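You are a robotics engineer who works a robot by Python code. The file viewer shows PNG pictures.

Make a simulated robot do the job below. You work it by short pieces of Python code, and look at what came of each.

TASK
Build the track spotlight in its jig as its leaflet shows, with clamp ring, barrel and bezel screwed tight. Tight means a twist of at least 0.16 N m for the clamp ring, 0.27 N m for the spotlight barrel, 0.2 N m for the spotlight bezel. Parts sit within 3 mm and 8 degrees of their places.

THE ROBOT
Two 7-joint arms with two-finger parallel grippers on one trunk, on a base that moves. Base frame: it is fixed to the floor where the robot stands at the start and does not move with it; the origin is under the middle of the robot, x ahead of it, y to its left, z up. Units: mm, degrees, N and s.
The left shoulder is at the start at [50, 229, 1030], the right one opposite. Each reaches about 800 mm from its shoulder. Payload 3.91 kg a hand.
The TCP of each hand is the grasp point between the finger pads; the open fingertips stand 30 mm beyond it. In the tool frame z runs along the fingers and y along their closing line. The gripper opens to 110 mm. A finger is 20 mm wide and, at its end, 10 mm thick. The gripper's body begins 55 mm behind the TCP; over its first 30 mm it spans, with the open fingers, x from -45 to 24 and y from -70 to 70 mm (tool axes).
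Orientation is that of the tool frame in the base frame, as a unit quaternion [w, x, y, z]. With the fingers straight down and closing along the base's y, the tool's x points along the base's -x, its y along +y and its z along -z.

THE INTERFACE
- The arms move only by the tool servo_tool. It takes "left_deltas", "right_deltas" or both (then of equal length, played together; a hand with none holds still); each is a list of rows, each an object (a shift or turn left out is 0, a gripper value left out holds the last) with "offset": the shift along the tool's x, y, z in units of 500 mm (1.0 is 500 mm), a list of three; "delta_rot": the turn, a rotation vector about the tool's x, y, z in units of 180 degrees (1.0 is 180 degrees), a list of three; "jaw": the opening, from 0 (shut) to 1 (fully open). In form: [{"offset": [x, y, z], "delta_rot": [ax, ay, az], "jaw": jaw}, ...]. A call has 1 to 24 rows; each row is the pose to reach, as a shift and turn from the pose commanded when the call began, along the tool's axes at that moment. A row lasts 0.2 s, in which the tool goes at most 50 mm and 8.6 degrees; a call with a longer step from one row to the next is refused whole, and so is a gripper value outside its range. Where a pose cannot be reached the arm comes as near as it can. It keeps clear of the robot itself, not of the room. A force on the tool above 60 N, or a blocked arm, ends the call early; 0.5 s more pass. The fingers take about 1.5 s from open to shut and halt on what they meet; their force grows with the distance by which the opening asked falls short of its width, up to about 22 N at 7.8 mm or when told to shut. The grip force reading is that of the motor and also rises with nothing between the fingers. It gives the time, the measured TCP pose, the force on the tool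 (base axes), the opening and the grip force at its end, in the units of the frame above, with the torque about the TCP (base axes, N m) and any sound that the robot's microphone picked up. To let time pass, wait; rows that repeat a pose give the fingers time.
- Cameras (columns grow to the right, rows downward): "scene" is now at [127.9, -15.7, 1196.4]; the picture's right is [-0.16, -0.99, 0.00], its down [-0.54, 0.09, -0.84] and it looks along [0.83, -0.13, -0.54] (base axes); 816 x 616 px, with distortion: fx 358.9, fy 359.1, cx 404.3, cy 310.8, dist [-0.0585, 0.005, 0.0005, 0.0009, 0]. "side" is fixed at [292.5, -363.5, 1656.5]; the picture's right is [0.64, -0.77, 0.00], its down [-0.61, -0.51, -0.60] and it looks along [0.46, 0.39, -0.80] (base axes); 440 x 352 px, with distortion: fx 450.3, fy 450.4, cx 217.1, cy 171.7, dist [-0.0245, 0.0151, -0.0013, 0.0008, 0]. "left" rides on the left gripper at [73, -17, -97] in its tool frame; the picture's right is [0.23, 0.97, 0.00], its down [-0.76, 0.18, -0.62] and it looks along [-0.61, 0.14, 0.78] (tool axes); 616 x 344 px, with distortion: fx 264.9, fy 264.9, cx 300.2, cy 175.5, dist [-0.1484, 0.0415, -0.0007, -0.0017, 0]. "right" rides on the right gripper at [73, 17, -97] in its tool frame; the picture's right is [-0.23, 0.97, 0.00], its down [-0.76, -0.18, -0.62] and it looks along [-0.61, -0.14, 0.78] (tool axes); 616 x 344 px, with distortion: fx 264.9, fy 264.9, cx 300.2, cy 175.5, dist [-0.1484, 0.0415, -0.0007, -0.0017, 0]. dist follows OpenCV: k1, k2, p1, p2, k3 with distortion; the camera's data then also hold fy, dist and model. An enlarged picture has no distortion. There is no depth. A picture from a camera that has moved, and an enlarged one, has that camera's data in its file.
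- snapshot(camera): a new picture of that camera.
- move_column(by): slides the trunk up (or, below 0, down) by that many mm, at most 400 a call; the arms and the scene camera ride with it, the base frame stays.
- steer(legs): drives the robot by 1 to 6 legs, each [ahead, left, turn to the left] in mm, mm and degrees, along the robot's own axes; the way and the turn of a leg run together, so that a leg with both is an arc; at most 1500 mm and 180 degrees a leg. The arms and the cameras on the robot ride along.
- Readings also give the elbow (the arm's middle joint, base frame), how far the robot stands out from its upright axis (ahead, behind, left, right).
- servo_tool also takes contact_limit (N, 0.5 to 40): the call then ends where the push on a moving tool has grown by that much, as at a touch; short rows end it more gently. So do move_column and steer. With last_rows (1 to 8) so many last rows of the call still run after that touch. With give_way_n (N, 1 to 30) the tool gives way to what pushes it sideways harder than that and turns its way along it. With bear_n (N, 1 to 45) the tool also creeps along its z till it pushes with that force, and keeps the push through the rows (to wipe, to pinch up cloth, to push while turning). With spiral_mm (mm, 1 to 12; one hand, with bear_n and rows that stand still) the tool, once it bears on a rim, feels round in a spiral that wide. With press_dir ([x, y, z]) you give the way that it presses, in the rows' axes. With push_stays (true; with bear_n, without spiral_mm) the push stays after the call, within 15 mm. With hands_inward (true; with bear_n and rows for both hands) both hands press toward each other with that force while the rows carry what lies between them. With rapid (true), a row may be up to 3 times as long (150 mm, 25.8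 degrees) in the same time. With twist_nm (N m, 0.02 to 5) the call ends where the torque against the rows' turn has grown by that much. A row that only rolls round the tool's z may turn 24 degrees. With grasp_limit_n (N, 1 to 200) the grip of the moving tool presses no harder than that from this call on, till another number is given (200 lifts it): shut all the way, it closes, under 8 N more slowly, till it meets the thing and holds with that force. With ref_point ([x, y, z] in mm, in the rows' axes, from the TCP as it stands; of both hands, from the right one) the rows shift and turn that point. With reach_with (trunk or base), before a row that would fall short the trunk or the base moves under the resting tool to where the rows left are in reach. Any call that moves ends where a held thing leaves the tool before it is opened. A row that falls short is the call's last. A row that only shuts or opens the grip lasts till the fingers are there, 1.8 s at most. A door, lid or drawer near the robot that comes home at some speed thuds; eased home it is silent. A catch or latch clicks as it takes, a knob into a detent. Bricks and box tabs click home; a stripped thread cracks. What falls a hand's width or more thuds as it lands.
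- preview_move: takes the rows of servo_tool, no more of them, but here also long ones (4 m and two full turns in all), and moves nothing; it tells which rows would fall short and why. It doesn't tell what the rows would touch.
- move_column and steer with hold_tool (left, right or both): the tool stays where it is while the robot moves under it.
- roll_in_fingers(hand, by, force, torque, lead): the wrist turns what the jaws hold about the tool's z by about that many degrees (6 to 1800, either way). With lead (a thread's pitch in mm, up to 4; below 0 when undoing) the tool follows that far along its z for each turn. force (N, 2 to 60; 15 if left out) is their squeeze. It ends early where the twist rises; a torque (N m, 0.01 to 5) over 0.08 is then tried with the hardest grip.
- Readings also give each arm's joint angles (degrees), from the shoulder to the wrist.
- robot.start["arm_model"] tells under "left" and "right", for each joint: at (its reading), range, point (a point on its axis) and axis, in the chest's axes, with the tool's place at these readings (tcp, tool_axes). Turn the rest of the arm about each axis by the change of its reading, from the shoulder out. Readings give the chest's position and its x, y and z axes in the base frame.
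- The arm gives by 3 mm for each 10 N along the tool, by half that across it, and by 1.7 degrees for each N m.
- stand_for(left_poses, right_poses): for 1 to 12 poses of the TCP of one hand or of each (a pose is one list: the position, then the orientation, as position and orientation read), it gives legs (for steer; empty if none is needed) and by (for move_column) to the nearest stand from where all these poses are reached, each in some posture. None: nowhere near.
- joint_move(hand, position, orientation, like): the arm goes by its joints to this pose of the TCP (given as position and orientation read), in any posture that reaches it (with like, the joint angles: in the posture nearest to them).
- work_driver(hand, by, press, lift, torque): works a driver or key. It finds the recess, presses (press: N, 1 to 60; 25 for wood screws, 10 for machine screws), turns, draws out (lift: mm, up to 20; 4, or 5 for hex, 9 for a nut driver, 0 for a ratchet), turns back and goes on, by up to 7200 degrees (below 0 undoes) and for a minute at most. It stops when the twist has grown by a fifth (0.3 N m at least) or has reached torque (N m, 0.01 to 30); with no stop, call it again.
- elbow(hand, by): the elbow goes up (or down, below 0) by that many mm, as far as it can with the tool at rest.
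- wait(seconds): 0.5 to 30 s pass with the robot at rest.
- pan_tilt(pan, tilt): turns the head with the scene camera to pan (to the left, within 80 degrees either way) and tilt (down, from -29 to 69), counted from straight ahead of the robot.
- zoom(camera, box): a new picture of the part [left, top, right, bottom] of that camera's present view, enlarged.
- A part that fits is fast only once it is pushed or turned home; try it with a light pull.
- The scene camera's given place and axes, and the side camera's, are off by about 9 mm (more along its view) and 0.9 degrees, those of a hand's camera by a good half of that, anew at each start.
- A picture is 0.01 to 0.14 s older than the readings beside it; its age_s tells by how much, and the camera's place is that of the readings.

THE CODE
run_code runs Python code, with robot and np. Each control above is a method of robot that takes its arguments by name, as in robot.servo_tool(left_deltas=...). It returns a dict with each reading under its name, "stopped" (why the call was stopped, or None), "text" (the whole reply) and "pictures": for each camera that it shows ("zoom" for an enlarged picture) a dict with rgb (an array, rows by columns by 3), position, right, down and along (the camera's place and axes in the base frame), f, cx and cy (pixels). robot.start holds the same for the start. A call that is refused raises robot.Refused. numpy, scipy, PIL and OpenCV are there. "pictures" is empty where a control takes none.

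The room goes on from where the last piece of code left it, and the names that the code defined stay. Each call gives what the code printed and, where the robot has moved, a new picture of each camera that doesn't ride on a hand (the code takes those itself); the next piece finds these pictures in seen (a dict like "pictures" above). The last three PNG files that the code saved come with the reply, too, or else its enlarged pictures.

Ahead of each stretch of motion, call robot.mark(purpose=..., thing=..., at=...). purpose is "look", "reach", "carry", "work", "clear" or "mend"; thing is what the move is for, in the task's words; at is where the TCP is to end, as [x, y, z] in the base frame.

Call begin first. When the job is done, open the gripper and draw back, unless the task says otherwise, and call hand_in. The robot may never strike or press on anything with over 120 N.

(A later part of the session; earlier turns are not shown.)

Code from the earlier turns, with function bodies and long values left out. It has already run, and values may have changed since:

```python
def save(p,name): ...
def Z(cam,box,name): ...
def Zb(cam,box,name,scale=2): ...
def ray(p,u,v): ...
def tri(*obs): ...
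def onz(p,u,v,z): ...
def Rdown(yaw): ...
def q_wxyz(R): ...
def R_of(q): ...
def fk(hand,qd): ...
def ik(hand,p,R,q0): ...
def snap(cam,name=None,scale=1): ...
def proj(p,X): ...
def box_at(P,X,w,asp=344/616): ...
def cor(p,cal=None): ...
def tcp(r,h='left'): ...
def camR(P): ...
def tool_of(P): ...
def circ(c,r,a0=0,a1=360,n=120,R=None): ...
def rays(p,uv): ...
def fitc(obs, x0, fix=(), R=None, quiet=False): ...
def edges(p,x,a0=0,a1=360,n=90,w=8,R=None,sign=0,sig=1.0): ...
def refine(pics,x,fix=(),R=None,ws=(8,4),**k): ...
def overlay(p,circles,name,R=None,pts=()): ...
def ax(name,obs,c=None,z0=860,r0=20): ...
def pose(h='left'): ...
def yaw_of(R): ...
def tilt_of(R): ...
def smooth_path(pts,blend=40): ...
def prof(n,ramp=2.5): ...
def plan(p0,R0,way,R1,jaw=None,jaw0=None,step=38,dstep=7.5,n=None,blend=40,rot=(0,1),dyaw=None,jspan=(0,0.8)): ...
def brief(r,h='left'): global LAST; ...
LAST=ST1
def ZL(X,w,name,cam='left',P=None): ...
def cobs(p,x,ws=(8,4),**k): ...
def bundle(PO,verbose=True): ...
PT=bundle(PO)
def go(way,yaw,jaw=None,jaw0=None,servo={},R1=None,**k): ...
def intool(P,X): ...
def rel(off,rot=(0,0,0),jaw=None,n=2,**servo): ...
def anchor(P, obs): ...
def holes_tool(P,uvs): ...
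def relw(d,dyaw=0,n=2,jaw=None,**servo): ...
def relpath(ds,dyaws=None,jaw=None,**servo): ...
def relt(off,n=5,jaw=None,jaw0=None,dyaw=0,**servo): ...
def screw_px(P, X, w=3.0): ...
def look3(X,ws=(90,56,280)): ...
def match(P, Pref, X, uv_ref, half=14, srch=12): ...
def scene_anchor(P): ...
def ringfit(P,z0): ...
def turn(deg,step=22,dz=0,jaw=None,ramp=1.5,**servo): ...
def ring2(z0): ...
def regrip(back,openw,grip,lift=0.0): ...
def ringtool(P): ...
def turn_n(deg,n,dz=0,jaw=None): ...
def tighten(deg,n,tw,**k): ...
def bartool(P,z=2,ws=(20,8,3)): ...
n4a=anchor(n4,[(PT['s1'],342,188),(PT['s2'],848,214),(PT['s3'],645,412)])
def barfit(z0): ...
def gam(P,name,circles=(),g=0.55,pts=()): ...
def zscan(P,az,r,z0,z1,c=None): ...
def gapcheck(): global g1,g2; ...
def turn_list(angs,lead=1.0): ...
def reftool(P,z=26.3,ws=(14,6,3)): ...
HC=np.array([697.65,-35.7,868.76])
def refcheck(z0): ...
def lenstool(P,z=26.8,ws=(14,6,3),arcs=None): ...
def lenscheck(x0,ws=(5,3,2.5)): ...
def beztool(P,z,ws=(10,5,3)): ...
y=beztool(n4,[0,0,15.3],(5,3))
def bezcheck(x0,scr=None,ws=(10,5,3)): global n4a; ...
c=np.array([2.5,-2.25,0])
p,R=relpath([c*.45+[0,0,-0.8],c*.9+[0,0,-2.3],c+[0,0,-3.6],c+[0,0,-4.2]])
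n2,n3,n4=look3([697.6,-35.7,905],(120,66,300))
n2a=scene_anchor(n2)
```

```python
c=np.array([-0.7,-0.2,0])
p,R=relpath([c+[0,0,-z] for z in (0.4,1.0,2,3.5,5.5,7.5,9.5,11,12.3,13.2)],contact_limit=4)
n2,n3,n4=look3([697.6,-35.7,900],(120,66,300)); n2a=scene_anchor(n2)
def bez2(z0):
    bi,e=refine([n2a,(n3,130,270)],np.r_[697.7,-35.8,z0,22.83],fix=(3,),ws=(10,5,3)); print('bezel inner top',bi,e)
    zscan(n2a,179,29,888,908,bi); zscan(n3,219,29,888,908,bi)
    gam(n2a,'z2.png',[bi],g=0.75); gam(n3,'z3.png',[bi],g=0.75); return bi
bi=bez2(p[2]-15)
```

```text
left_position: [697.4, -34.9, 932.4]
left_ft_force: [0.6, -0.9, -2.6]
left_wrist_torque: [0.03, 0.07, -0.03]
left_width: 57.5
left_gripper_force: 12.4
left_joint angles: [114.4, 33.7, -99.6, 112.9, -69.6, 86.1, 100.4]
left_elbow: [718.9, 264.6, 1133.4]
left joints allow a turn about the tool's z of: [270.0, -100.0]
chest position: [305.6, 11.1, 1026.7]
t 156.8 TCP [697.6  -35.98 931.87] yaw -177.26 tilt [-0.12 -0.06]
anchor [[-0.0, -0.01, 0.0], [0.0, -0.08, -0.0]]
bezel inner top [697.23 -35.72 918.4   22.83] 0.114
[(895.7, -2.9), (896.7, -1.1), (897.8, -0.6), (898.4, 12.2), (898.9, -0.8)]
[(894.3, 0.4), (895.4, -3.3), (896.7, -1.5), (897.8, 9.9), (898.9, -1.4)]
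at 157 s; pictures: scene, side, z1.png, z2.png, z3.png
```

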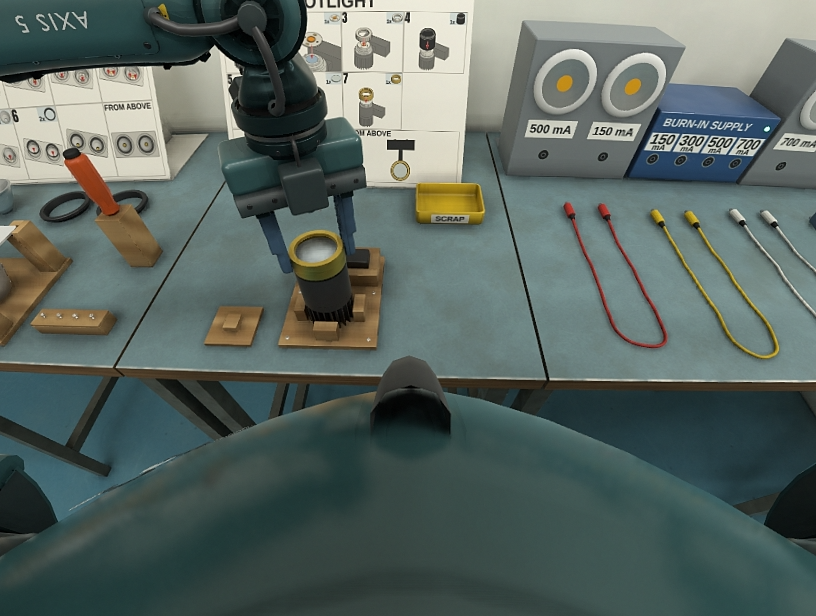

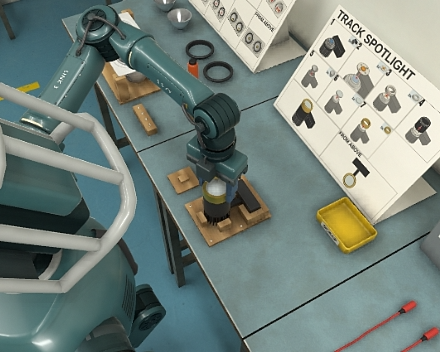

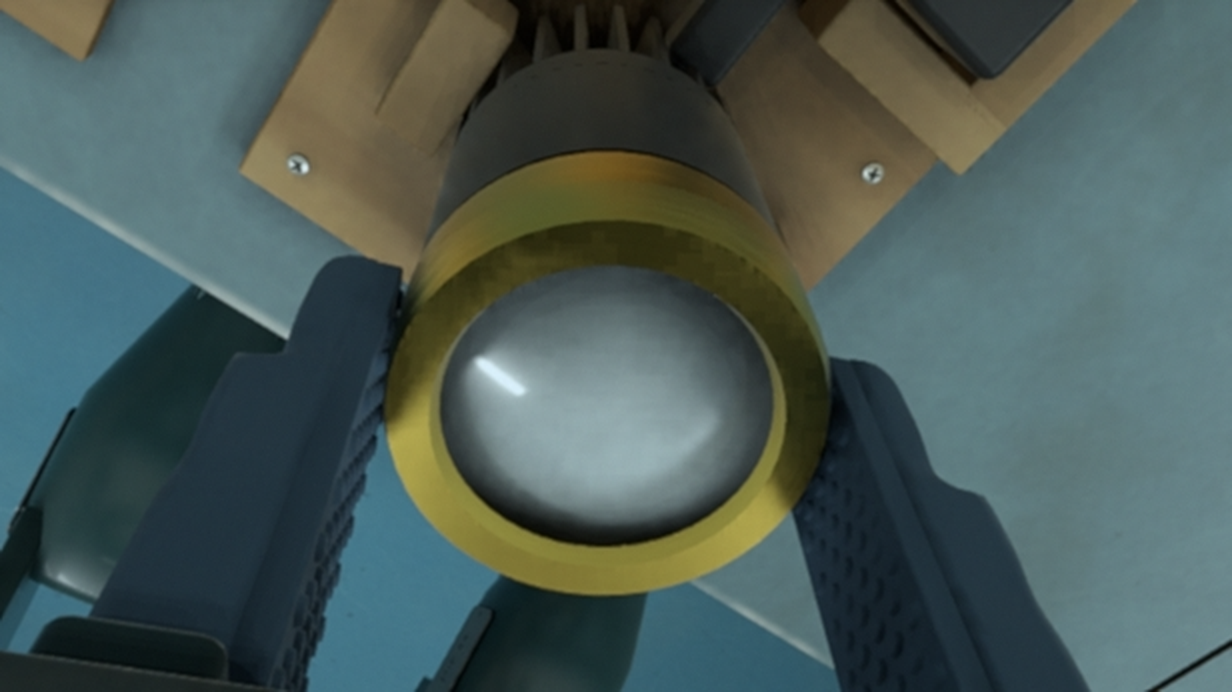

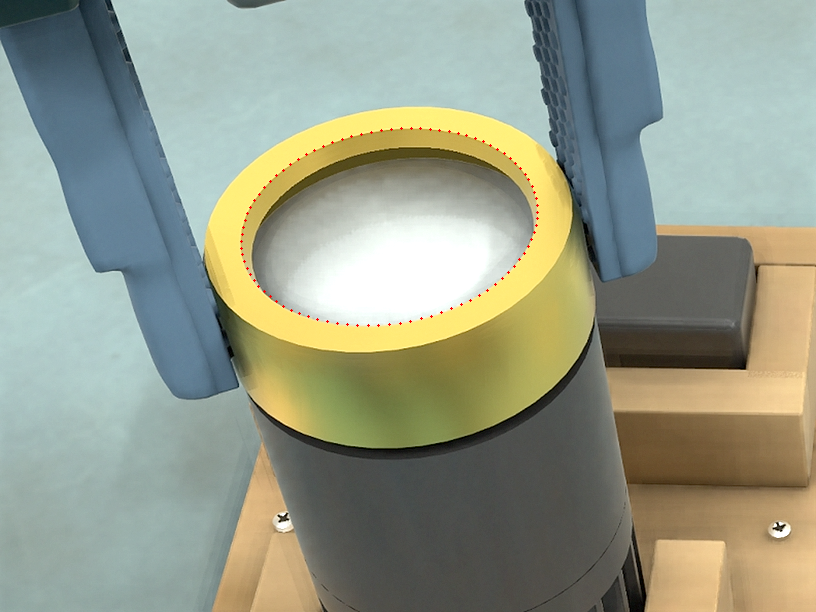

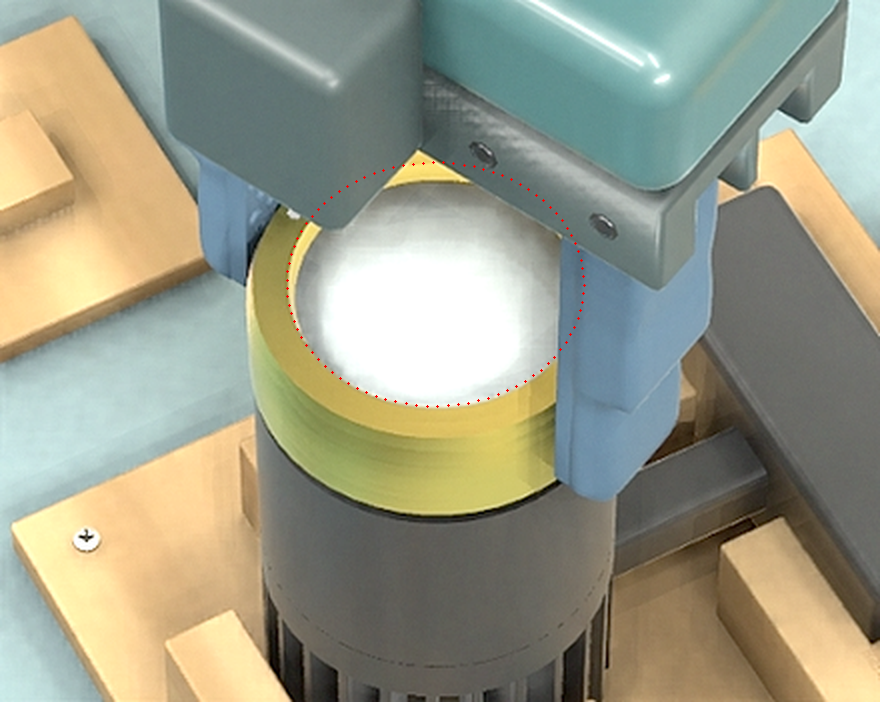

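```python
robot.mark(purpose='work',thing='spotlight bezel',at=[697.5,-35.8,930])
p,R=brief(robot.servo_tool(left_deltas=turn(255,step=18,ramp=2.5),bear_n=3,twist_nm=0.14))
def bezgap():
    global n2a,n3
    n2a=scene_anchor(ZL([697.6,-35.7,893],120,'z2.png','scene')); n3=ZL([697.6,-35.7,893],66,'z3.png','side')
    zscan(n2a,160,29,888,901); zscan(n3,240,29,888,901)
bezgap()
```

```text
left_position: [696.6, -36.5, 930.9]
left_ft_force: [0.0, 0.1, 2.0]
left_wrist_torque: [0.02, 0.0, 0.02]
left_width: 57.6
left_gripper_force: 12.7
left_joint angles: [93.8, 33.1, -76.2, 113.0, -80.8, 103.1, -149.9]
left_elbow: [740.0, 253.2, 1050.6]
left joints allow a turn about the tool's z of: [20.0, -350.0]
chest position: [305.3, 11.2, 1026.8]
t 160.6 TCP [697.06 -37.28 933.03] yaw -72.30 tilt [ 0.04 -0.18]
anchor [[-0.05, -0.02, -0.04], [-0.04, -0.1, -0.05]]
[(895.1, -3.7), (895.9, -0.5), (896.4, -0.9), (897.0, 12.4), (897.6, -1.1)]
[(893.5, 0.5), (894.6, -4.3), (896.1, 11.7), (897.2, -1.7)]
at 161 s; pictures: scene, side, z2.png, z3.png
```

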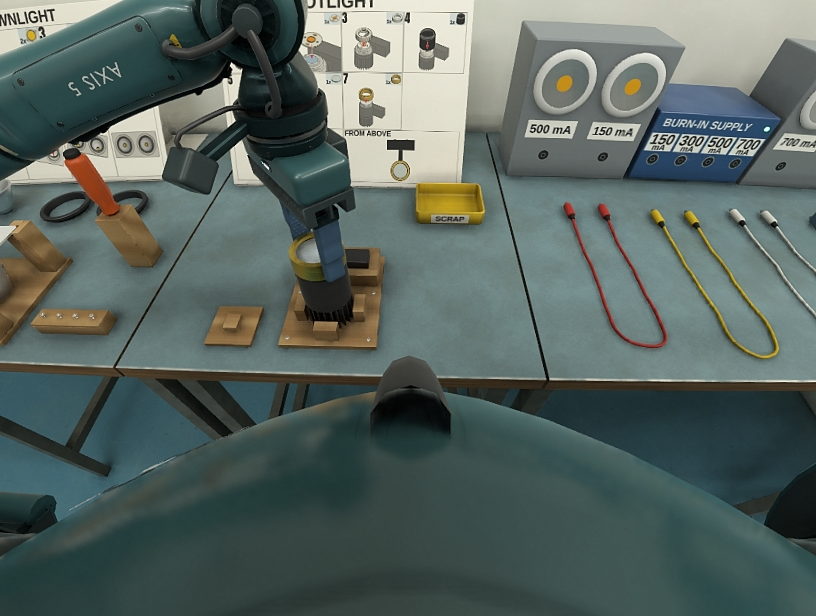

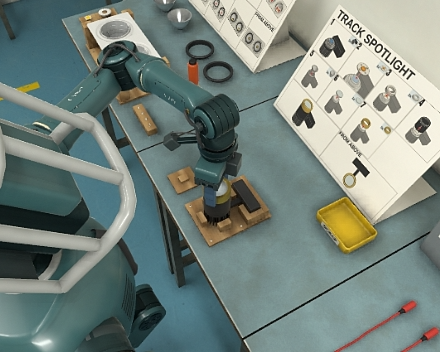

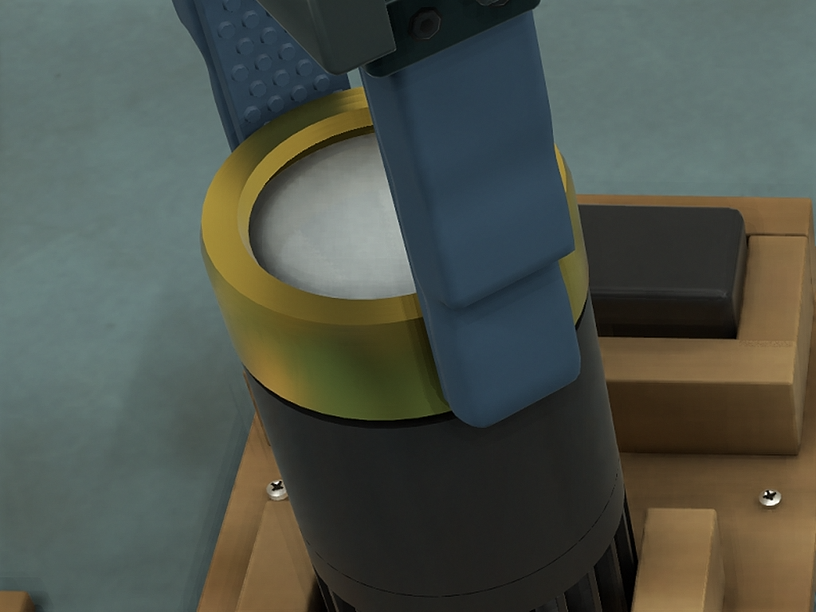

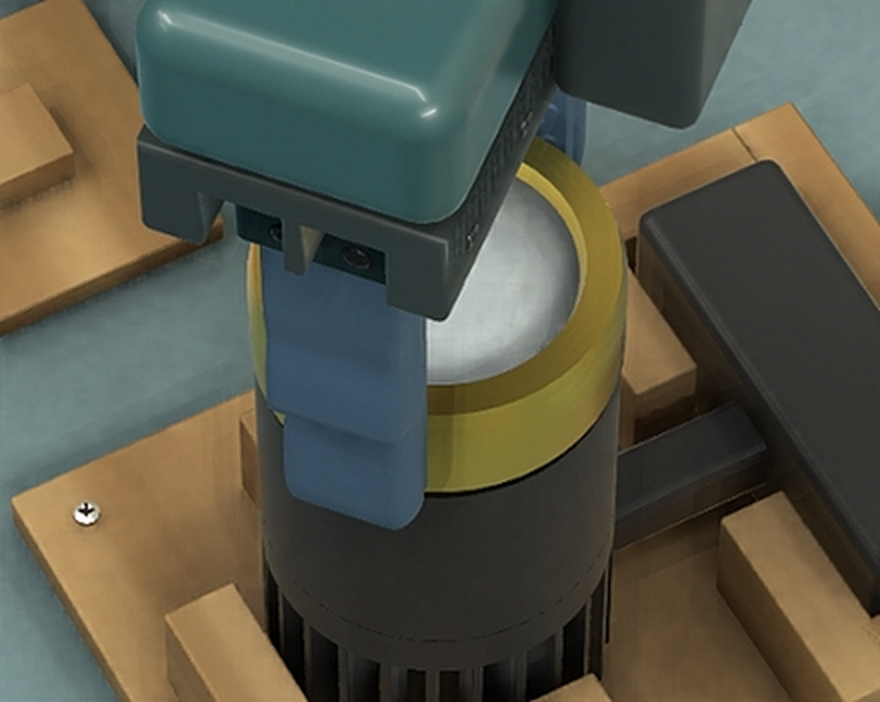

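```python
for k in range(2):
    p,R=brief(regrip(315,66.5,7,lift=0.5 if k==0 else 0))
    p,R=brief(robot.servo_tool(left_deltas=turn(315,step=20,dz=0.92),twist_nm=0.13))
    bezgap()
    if LAST['stopped']: break
```

```text
left_position: [696.7, -36.4, 931.0]
left_ft_force: [0.2, -1.1, -0.3]
left_wrist_torque: [0.01, -0.01, -0.01]
left_width: 57.9
left_gripper_force: 6.1
left_joint angles: [119.1, 32.7, -105.3, 113.1, -67.2, 82.0, 159.4]
left_elbow: [710.9, 262.1, 1158.3]
left joints allow a turn about the tool's z of: [330.0, -40.0]
chest position: [305.3, 10.0, 1029.0]
t 165.3 TCP [697.5  -34.92 932.52] yaw -116.92 tilt [0.17 0.1 ]
left_position: [696.3, -35.2, 929.2]
left_ft_force: [0.2, 0.2, -0.8]
left_wrist_torque: [-0.02, -0.02, 0.03]
left_width: 57.6
left_gripper_force: 6.0
left_joint angles: [96.3, 33.6, -79.4, 113.0, -79.5, 100.6, -150.3]
left_elbow: [738.3, 255.2, 1062.6]
left joints allow a turn about the tool's z of: [20.0, -330.0]
chest position: [305.1, 10.0, 1028.5]
t 169.3 TCP [698.22 -35.86 931.51] yaw -72.05 tilt [-0.14 -0.09]
anchor [[0.02, 0.12, -0.01], [-0.01, 0.0, -0.01]]
[(895.3, -4.7), (896.3, 12.5), (896.8, -1.0)]
[(893.7, 0.4), (894.5, -3.9), (895.6, 10.8), (896.6, -1.5)]
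left_position: [696.0, -35.6, 929.1]
left_ft_force: [0.3, 0.6, 0.4]
left_wrist_torque: [-0.01, -0.01, 0.0]
left_width: 57.7
left_gripper_force: 6.3
left_joint angles: [118.7, 32.8, -104.8, 113.0, -67.3, 82.3, 159.5]
left_elbow: [711.8, 262.9, 1154.6]
left joints allow a turn about the tool's z of: [330.0, -40.0]
chest position: [304.5, 9.9, 1028.2]
t 174.0 TCP [697.5  -36.57 930.68] yaw -116.91 tilt [-0.07 -0.05]
left_position: [697.5, -36.6, 930.6]
left_ft_force: [-0.4, 0.2, 2.3]
left_wrist_torque: [-0.03, 0.02, 0.02]
left_width: 57.6
left_gripper_force: 6.4
left_joint angles: [97.4, 33.6, -80.2, 112.9, -78.8, 100.1, -150.4]
left_elbow: [738.4, 255.1, 1066.3]
left joints allow a turn about the tool's z of: [20.0, -350.0]
chest position: [305.2, 10.7, 1023.7]
t 178.0 TCP [697.41 -36.77 929.36] yaw -72.14 tilt [ 0.08 -0.18]
anchor [[-0.03, -0.03, -0.02], [-0.02, -0.08, -0.02]]
[(895.0, -1.8), (895.5, 9.4), (896.0, -0.9)]
[(892.9, -1.3), (894.0, 7.9), (895.0, -1.5)]
at 178 s; pictures: scene, side, z2.png, z3.png
```

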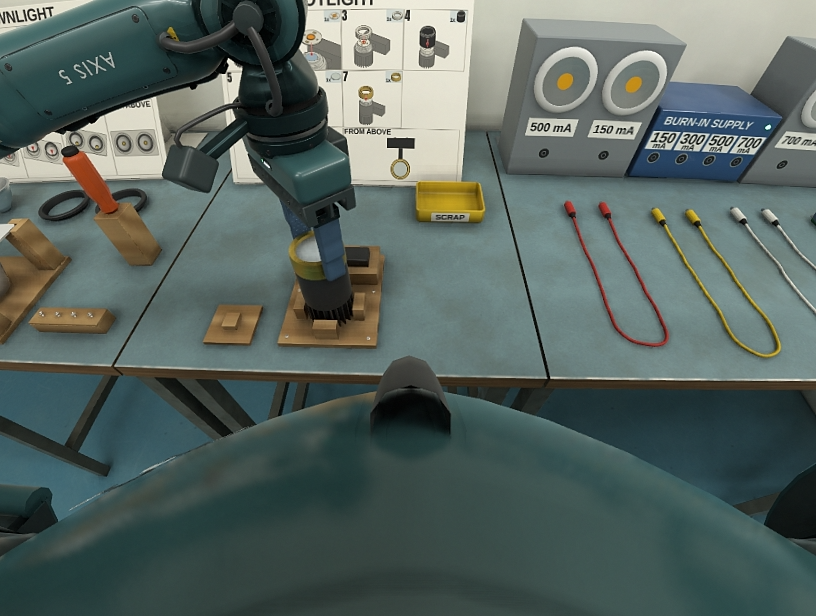

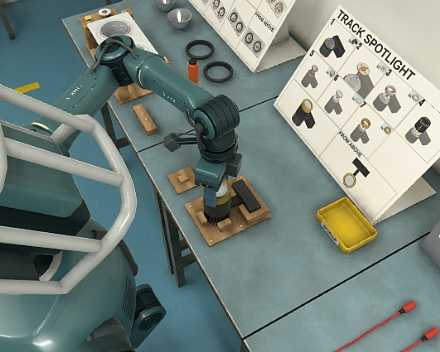

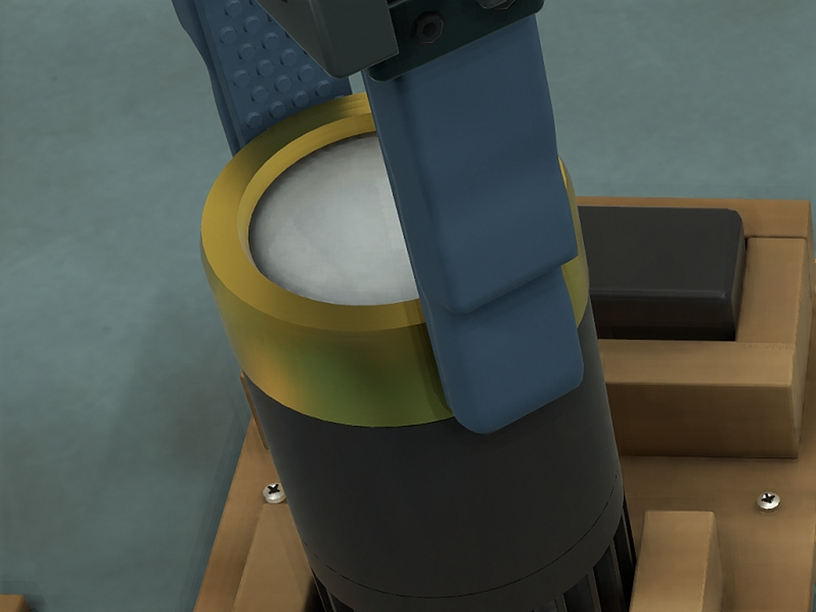

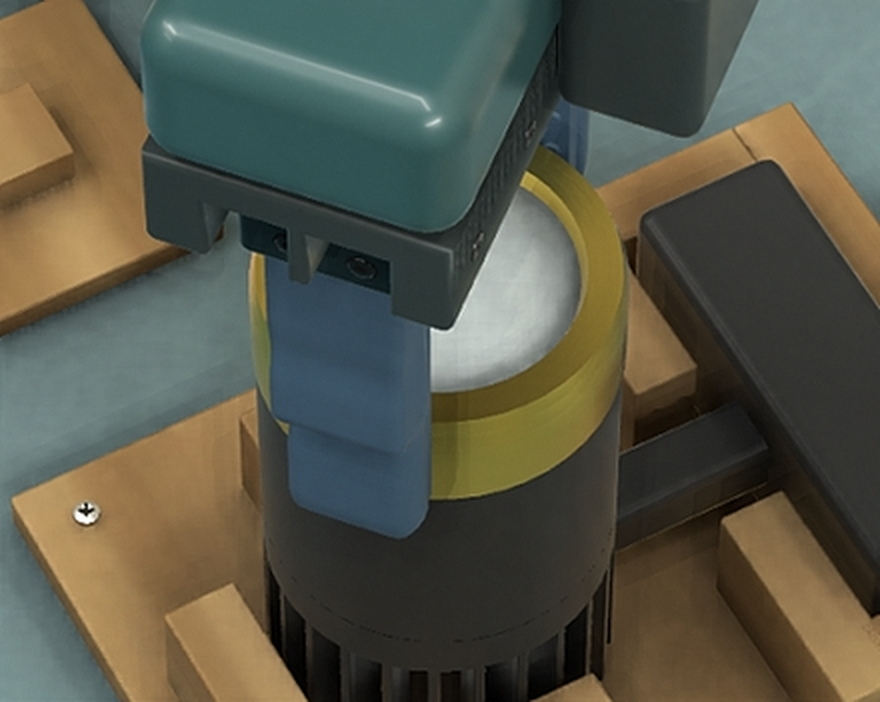

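```python
p,R=brief(regrip(270,66.5,8,lift=0.2))
angs=np.cumsum([8,18,22,22,22,20,16,12,8,6]+[4]*14)
p,R=brief(robot.servo_tool(left_deltas=turn_list(angs,1.0),twist_nm=0.13))
bezgap()
```

```text
left_position: [696.3, -35.2, 928.2]
left_ft_force: [-0.7, 0.8, 0.3]
left_wrist_torque: [-0.03, 0.02, 0.0]
left_width: 57.6
left_gripper_force: 6.1
left_joint angles: [114.1, 33.6, -100.0, 113.1, -70.2, 85.6, 115.7]
left_elbow: [721.0, 262.4, 1137.2]
left joints allow a turn about the tool's z of: [290.0, -60.0]
chest position: [305.6, 10.7, 1028.5]
t 182.4 TCP [697.04 -35.53 929.33] yaw -162.13 tilt [-0.06 -0.09]
left_position: [695.8, -35.6, 927.7]
left_ft_force: [-0.9, -1.3, 0.3]
left_wrist_torque: [0.04, -0.02, -0.15]
left_width: 57.6
left_gripper_force: 6.8
left_joint angles: [101.4, 34.1, -85.4, 113.1, -76.9, 96.2, -57.3]
left_elbow: [733.5, 260.4, 1081.5]
left joints allow a turn about the tool's z of: [110.0, -260.0]
chest position: [304.7, 9.9, 1026.8]
stopped in row 17 (left hand): the torque grew by the amount asked; the commanded pose is now the measured one
t 186.2 TCP [697.81 -37.2  929.09] yaw 21.71 tilt [-0.13 -0.23]
anchor [[-0.06, 0.07, -0.07], [-0.08, -0.0, -0.08]]
[(894.5, -0.5), (895.1, 7.5), (895.6, -0.6)]
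[(891.9, -0.9), (893.0, 7.0), (894.1, -1.0)]
at 186 s; pictures: scene, side, z2.png, z3.png
```

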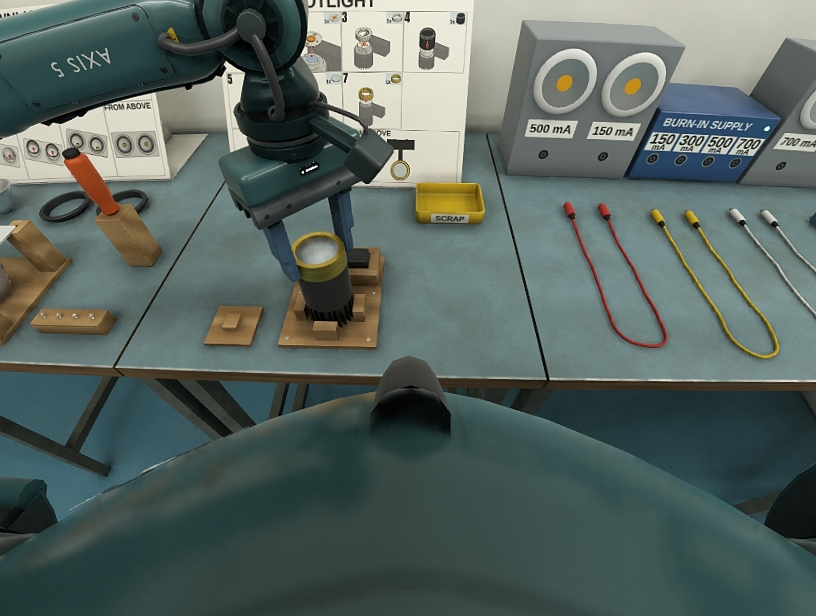

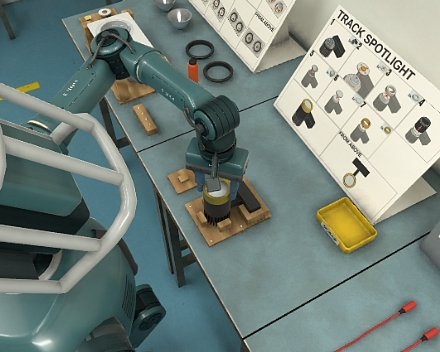

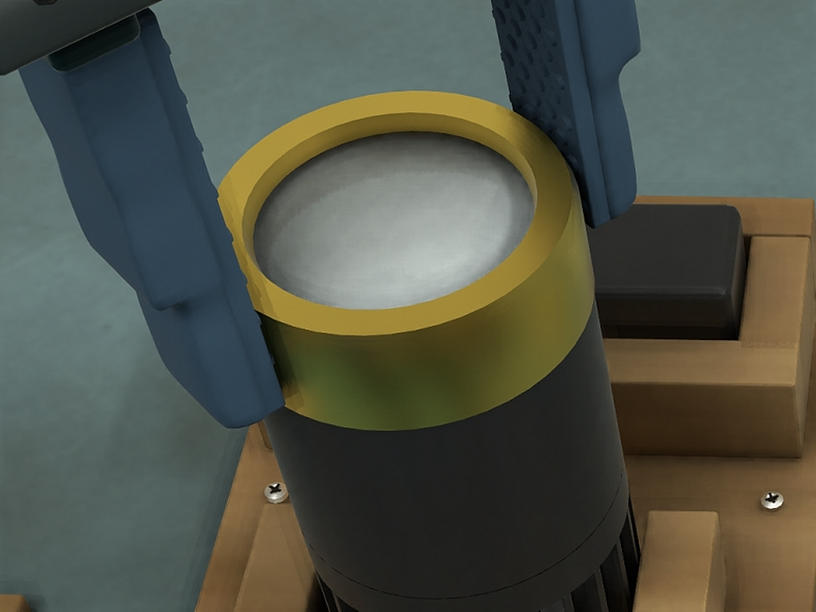

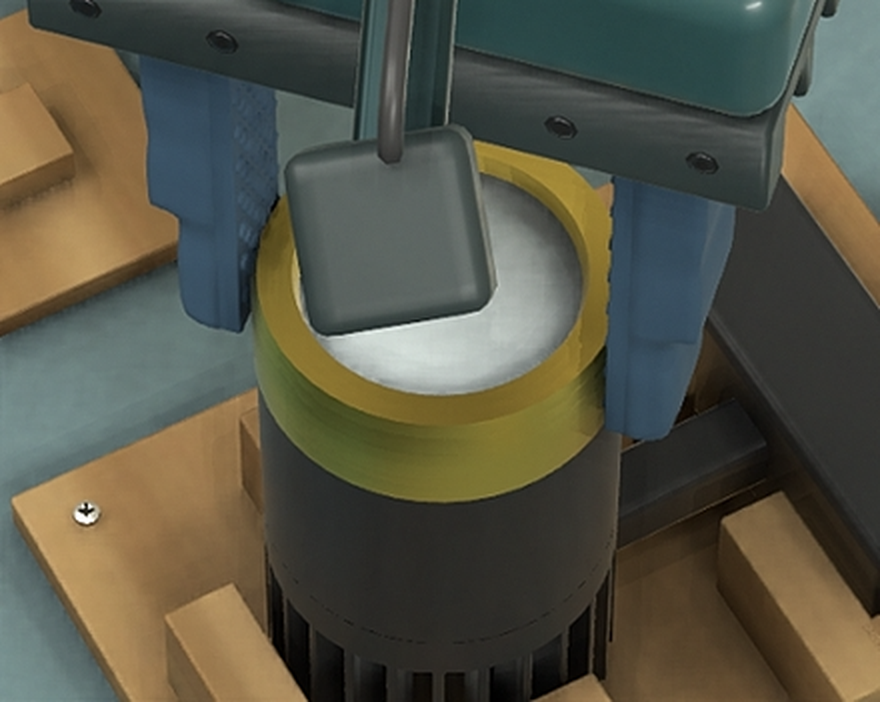

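```python
r=robot.servo_tool(left_deltas=turn_n(12,20,jaw=0),twist_nm=0.47,grasp_limit_n=13); p,R=brief(r)
bezgap()
```

```text
left_position: [695.7, -36.7, 928.5]
left_ft_force: [-0.3, 0.4, 0.6]
left_wrist_torque: [0.02, 0.03, 0.31]
left_width: 57.6
left_gripper_force: 13.5
left_joint angles: [100.5, 34.1, -84.4, 113.2, -77.3, 96.9, -68.6]
left_elbow: [735.8, 261.3, 1073.9]
left joints allow a turn about the tool's z of: [100.0, -270.0]
chest position: [304.7, 10.0, 1026.8]
t 190.7 TCP [697.34 -36.05 929.56] yaw 10.21 tilt [-0.11 -0.01]
anchor [[-0.06, 0.12, -0.07], [-0.08, 0.02, -0.08]]
[(894.1, -0.6), (894.6, 7.3), (895.2, -0.7)]
[(893.0, -1.3), (894.1, 7.6), (895.1, -1.4)]
at 191 s; pictures: scene, side, z2.png, z3.png
```

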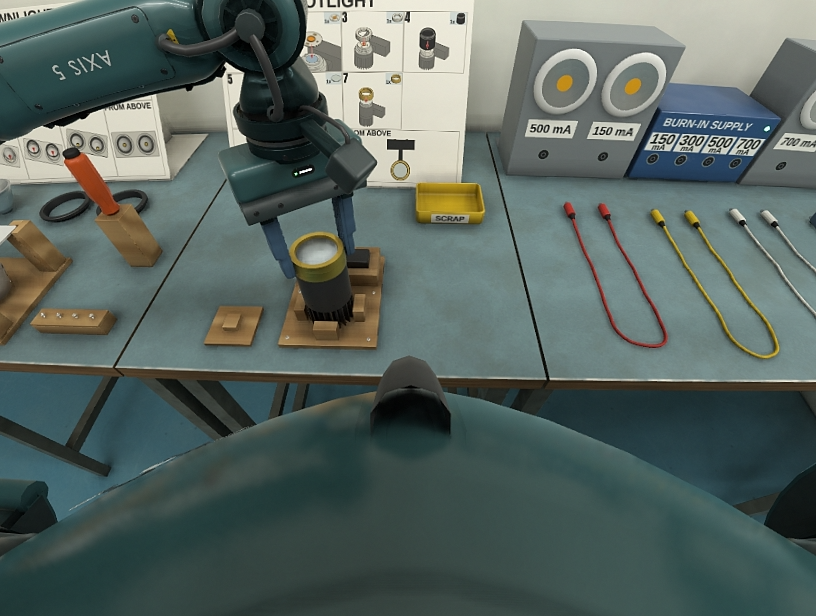

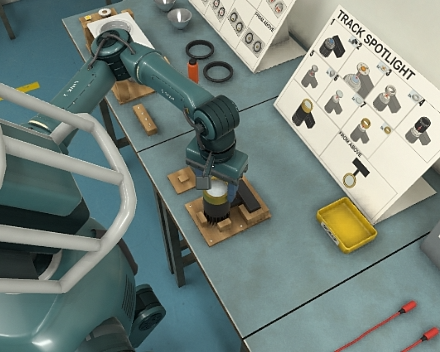

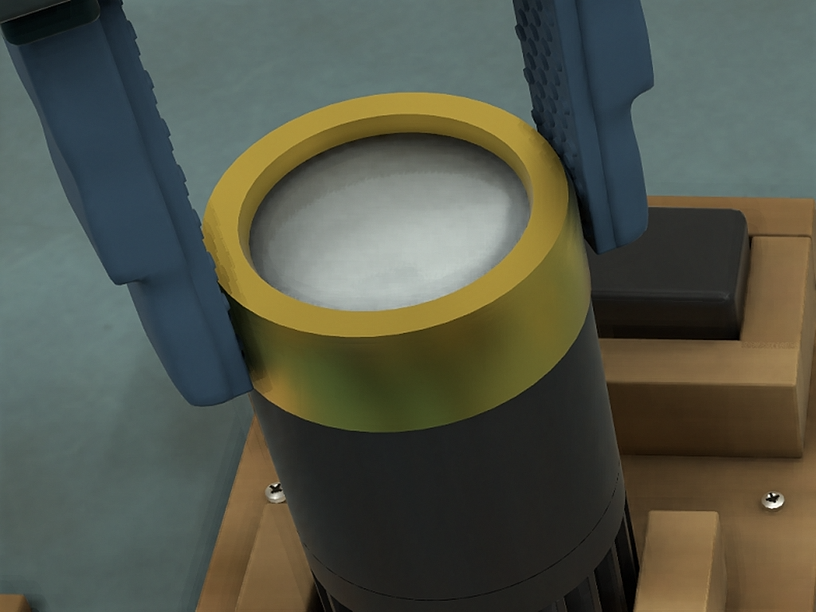

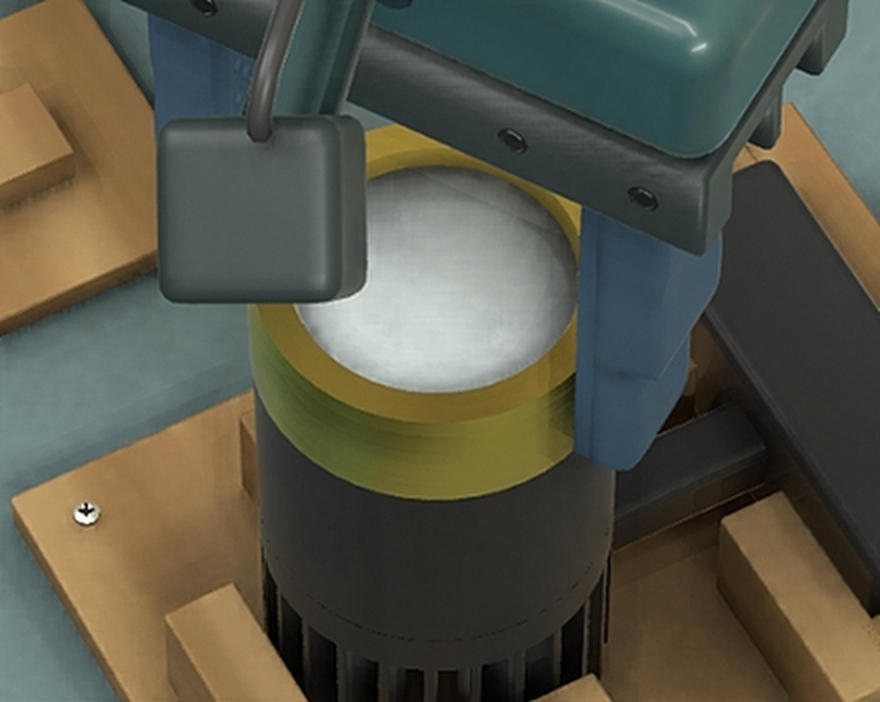

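```python
robot.mark(purpose='clear',thing='spotlight bezel',at=[690,40,1050])
p,R=relpath([[0,0,0]],jaw=[0.66])
p,R=go([[p[0],p[1],1010],[690,40,1050]],5,jaw=1.0,jaw0=0.66,blend=35,step=32)
n2a=scene_anchor(ZL([700,-38,860],160,'z2.png','scene')); n3=ZL([705,-38,862],90,'z3.png','side'); n4=ZL([697.6,-35.7,905],200,'z1.png')
bi,e=refine([n2a,n3],np.r_[697.5,-35.8,915.4,22.83],fix=(3,),ws=(8,4,3)); print('bezel top',bi,e)
zscan(n2a,179,29,838,862,bi); zscan(n3,219,29,838,862,bi)
```

```text
left_position: [695.7, -36.7, 928.6]
left_ft_force: [0.1, 0.8, 0.4]
left_mean force: [-0.18, 0.06, 0.12]
left_wrist_torque: [0.03, -0.03, -0.04]
left_width: 72.6
left_gripper_force: 0.0
left_joint angles: [100.4, 34.1, -84.3, 113.2, -77.4, 97.0, -69.0]
left_elbow: [735.8, 261.3, 1073.9]
left joints allow a turn about the tool's z of: [100.0, -270.0]
chest position: [304.7, 10.0, 1026.8]
t 191.2 TCP [695.49 -36.75 929.  ] yaw 9.76 tilt [ 0.02 -0.05]
left_position: [691.6, 39.8, 1049.4]
left_ft_force: [-0.7, 0.3, 0.0]
left_wrist_torque: [0.01, 0.01, 0.02]
left_width: 110.2
left_gripper_force: 0.0
left_joint angles: [119.8, 44.9, -83.5, 112.3, -58.7, 106.4, -80.9]
left_elbow: [692.4, 327.9, 1149.0]
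left joints allow a turn about the tool's z of: [90.0, -280.0]
chest position: [304.8, 9.9, 1027.1]
t 193.2 TCP [ 690.47   40.37 1049.95] yaw 4.99 tilt [-0.22  0.05]
anchor [[-0.04, 0.02, -0.04], [-0.03, -0.09, -0.04]]
bezel top [697.14 -35.71 915.29  22.83] 0.137
[(844.4, 2.6), (844.9, -0.5), (853.2, -2.4), (853.7, 2.7), (854.2, -0.4)]
[(844.2, 1.7), (852.7, -0.8), (853.8, 0.6)]
at 193 s; pictures: scene, side, z2.png, z3.png, z1.png
```

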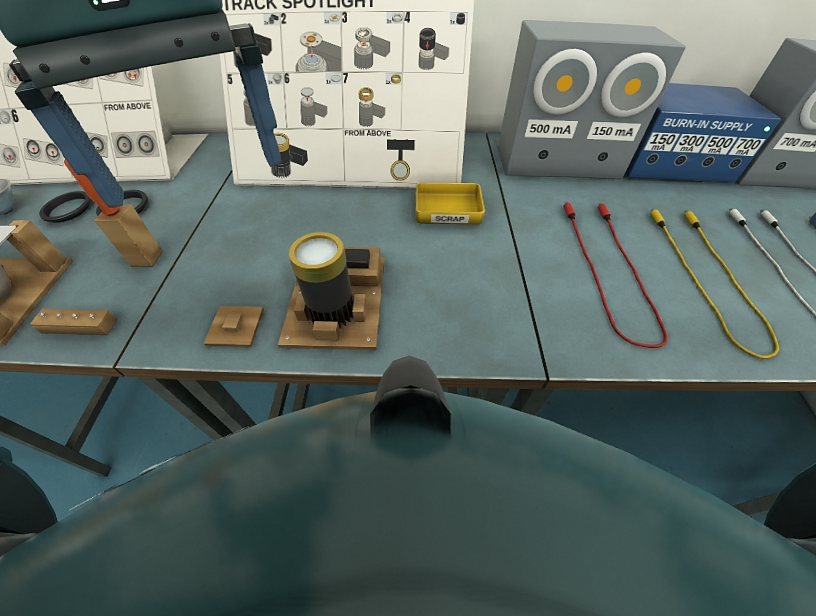

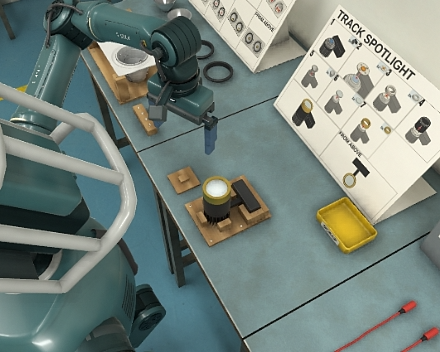

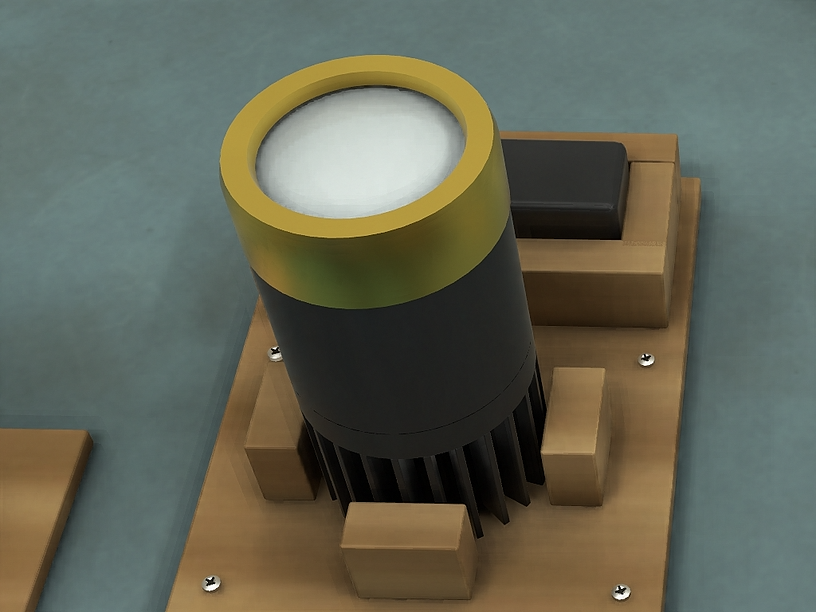

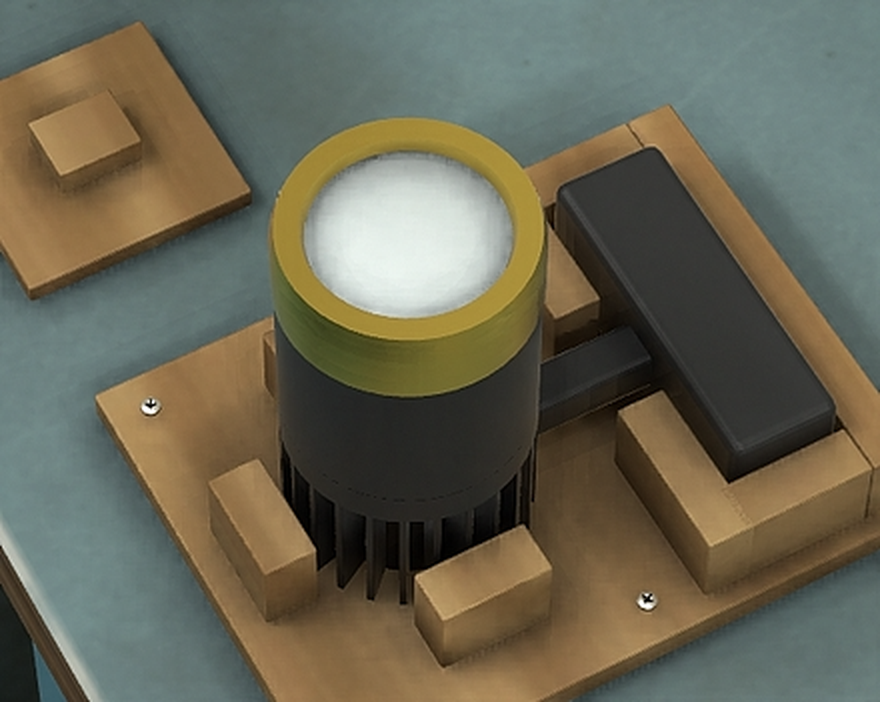

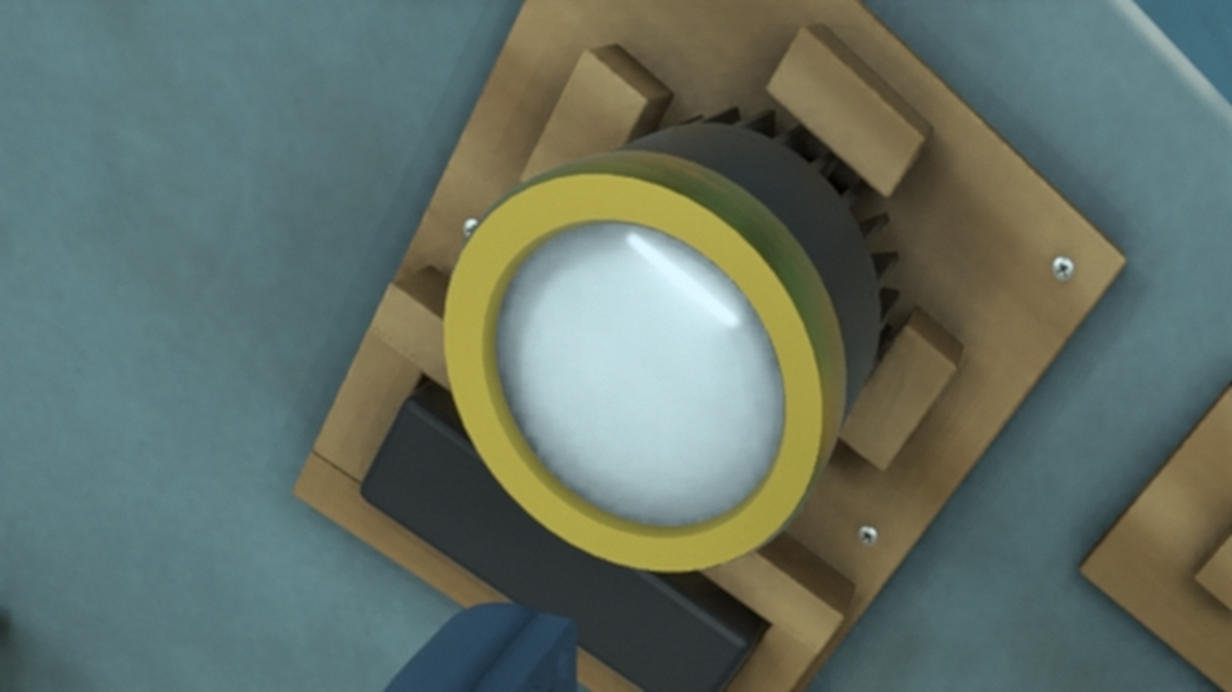

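Request:
hand_in()

```text
Handed in.
```

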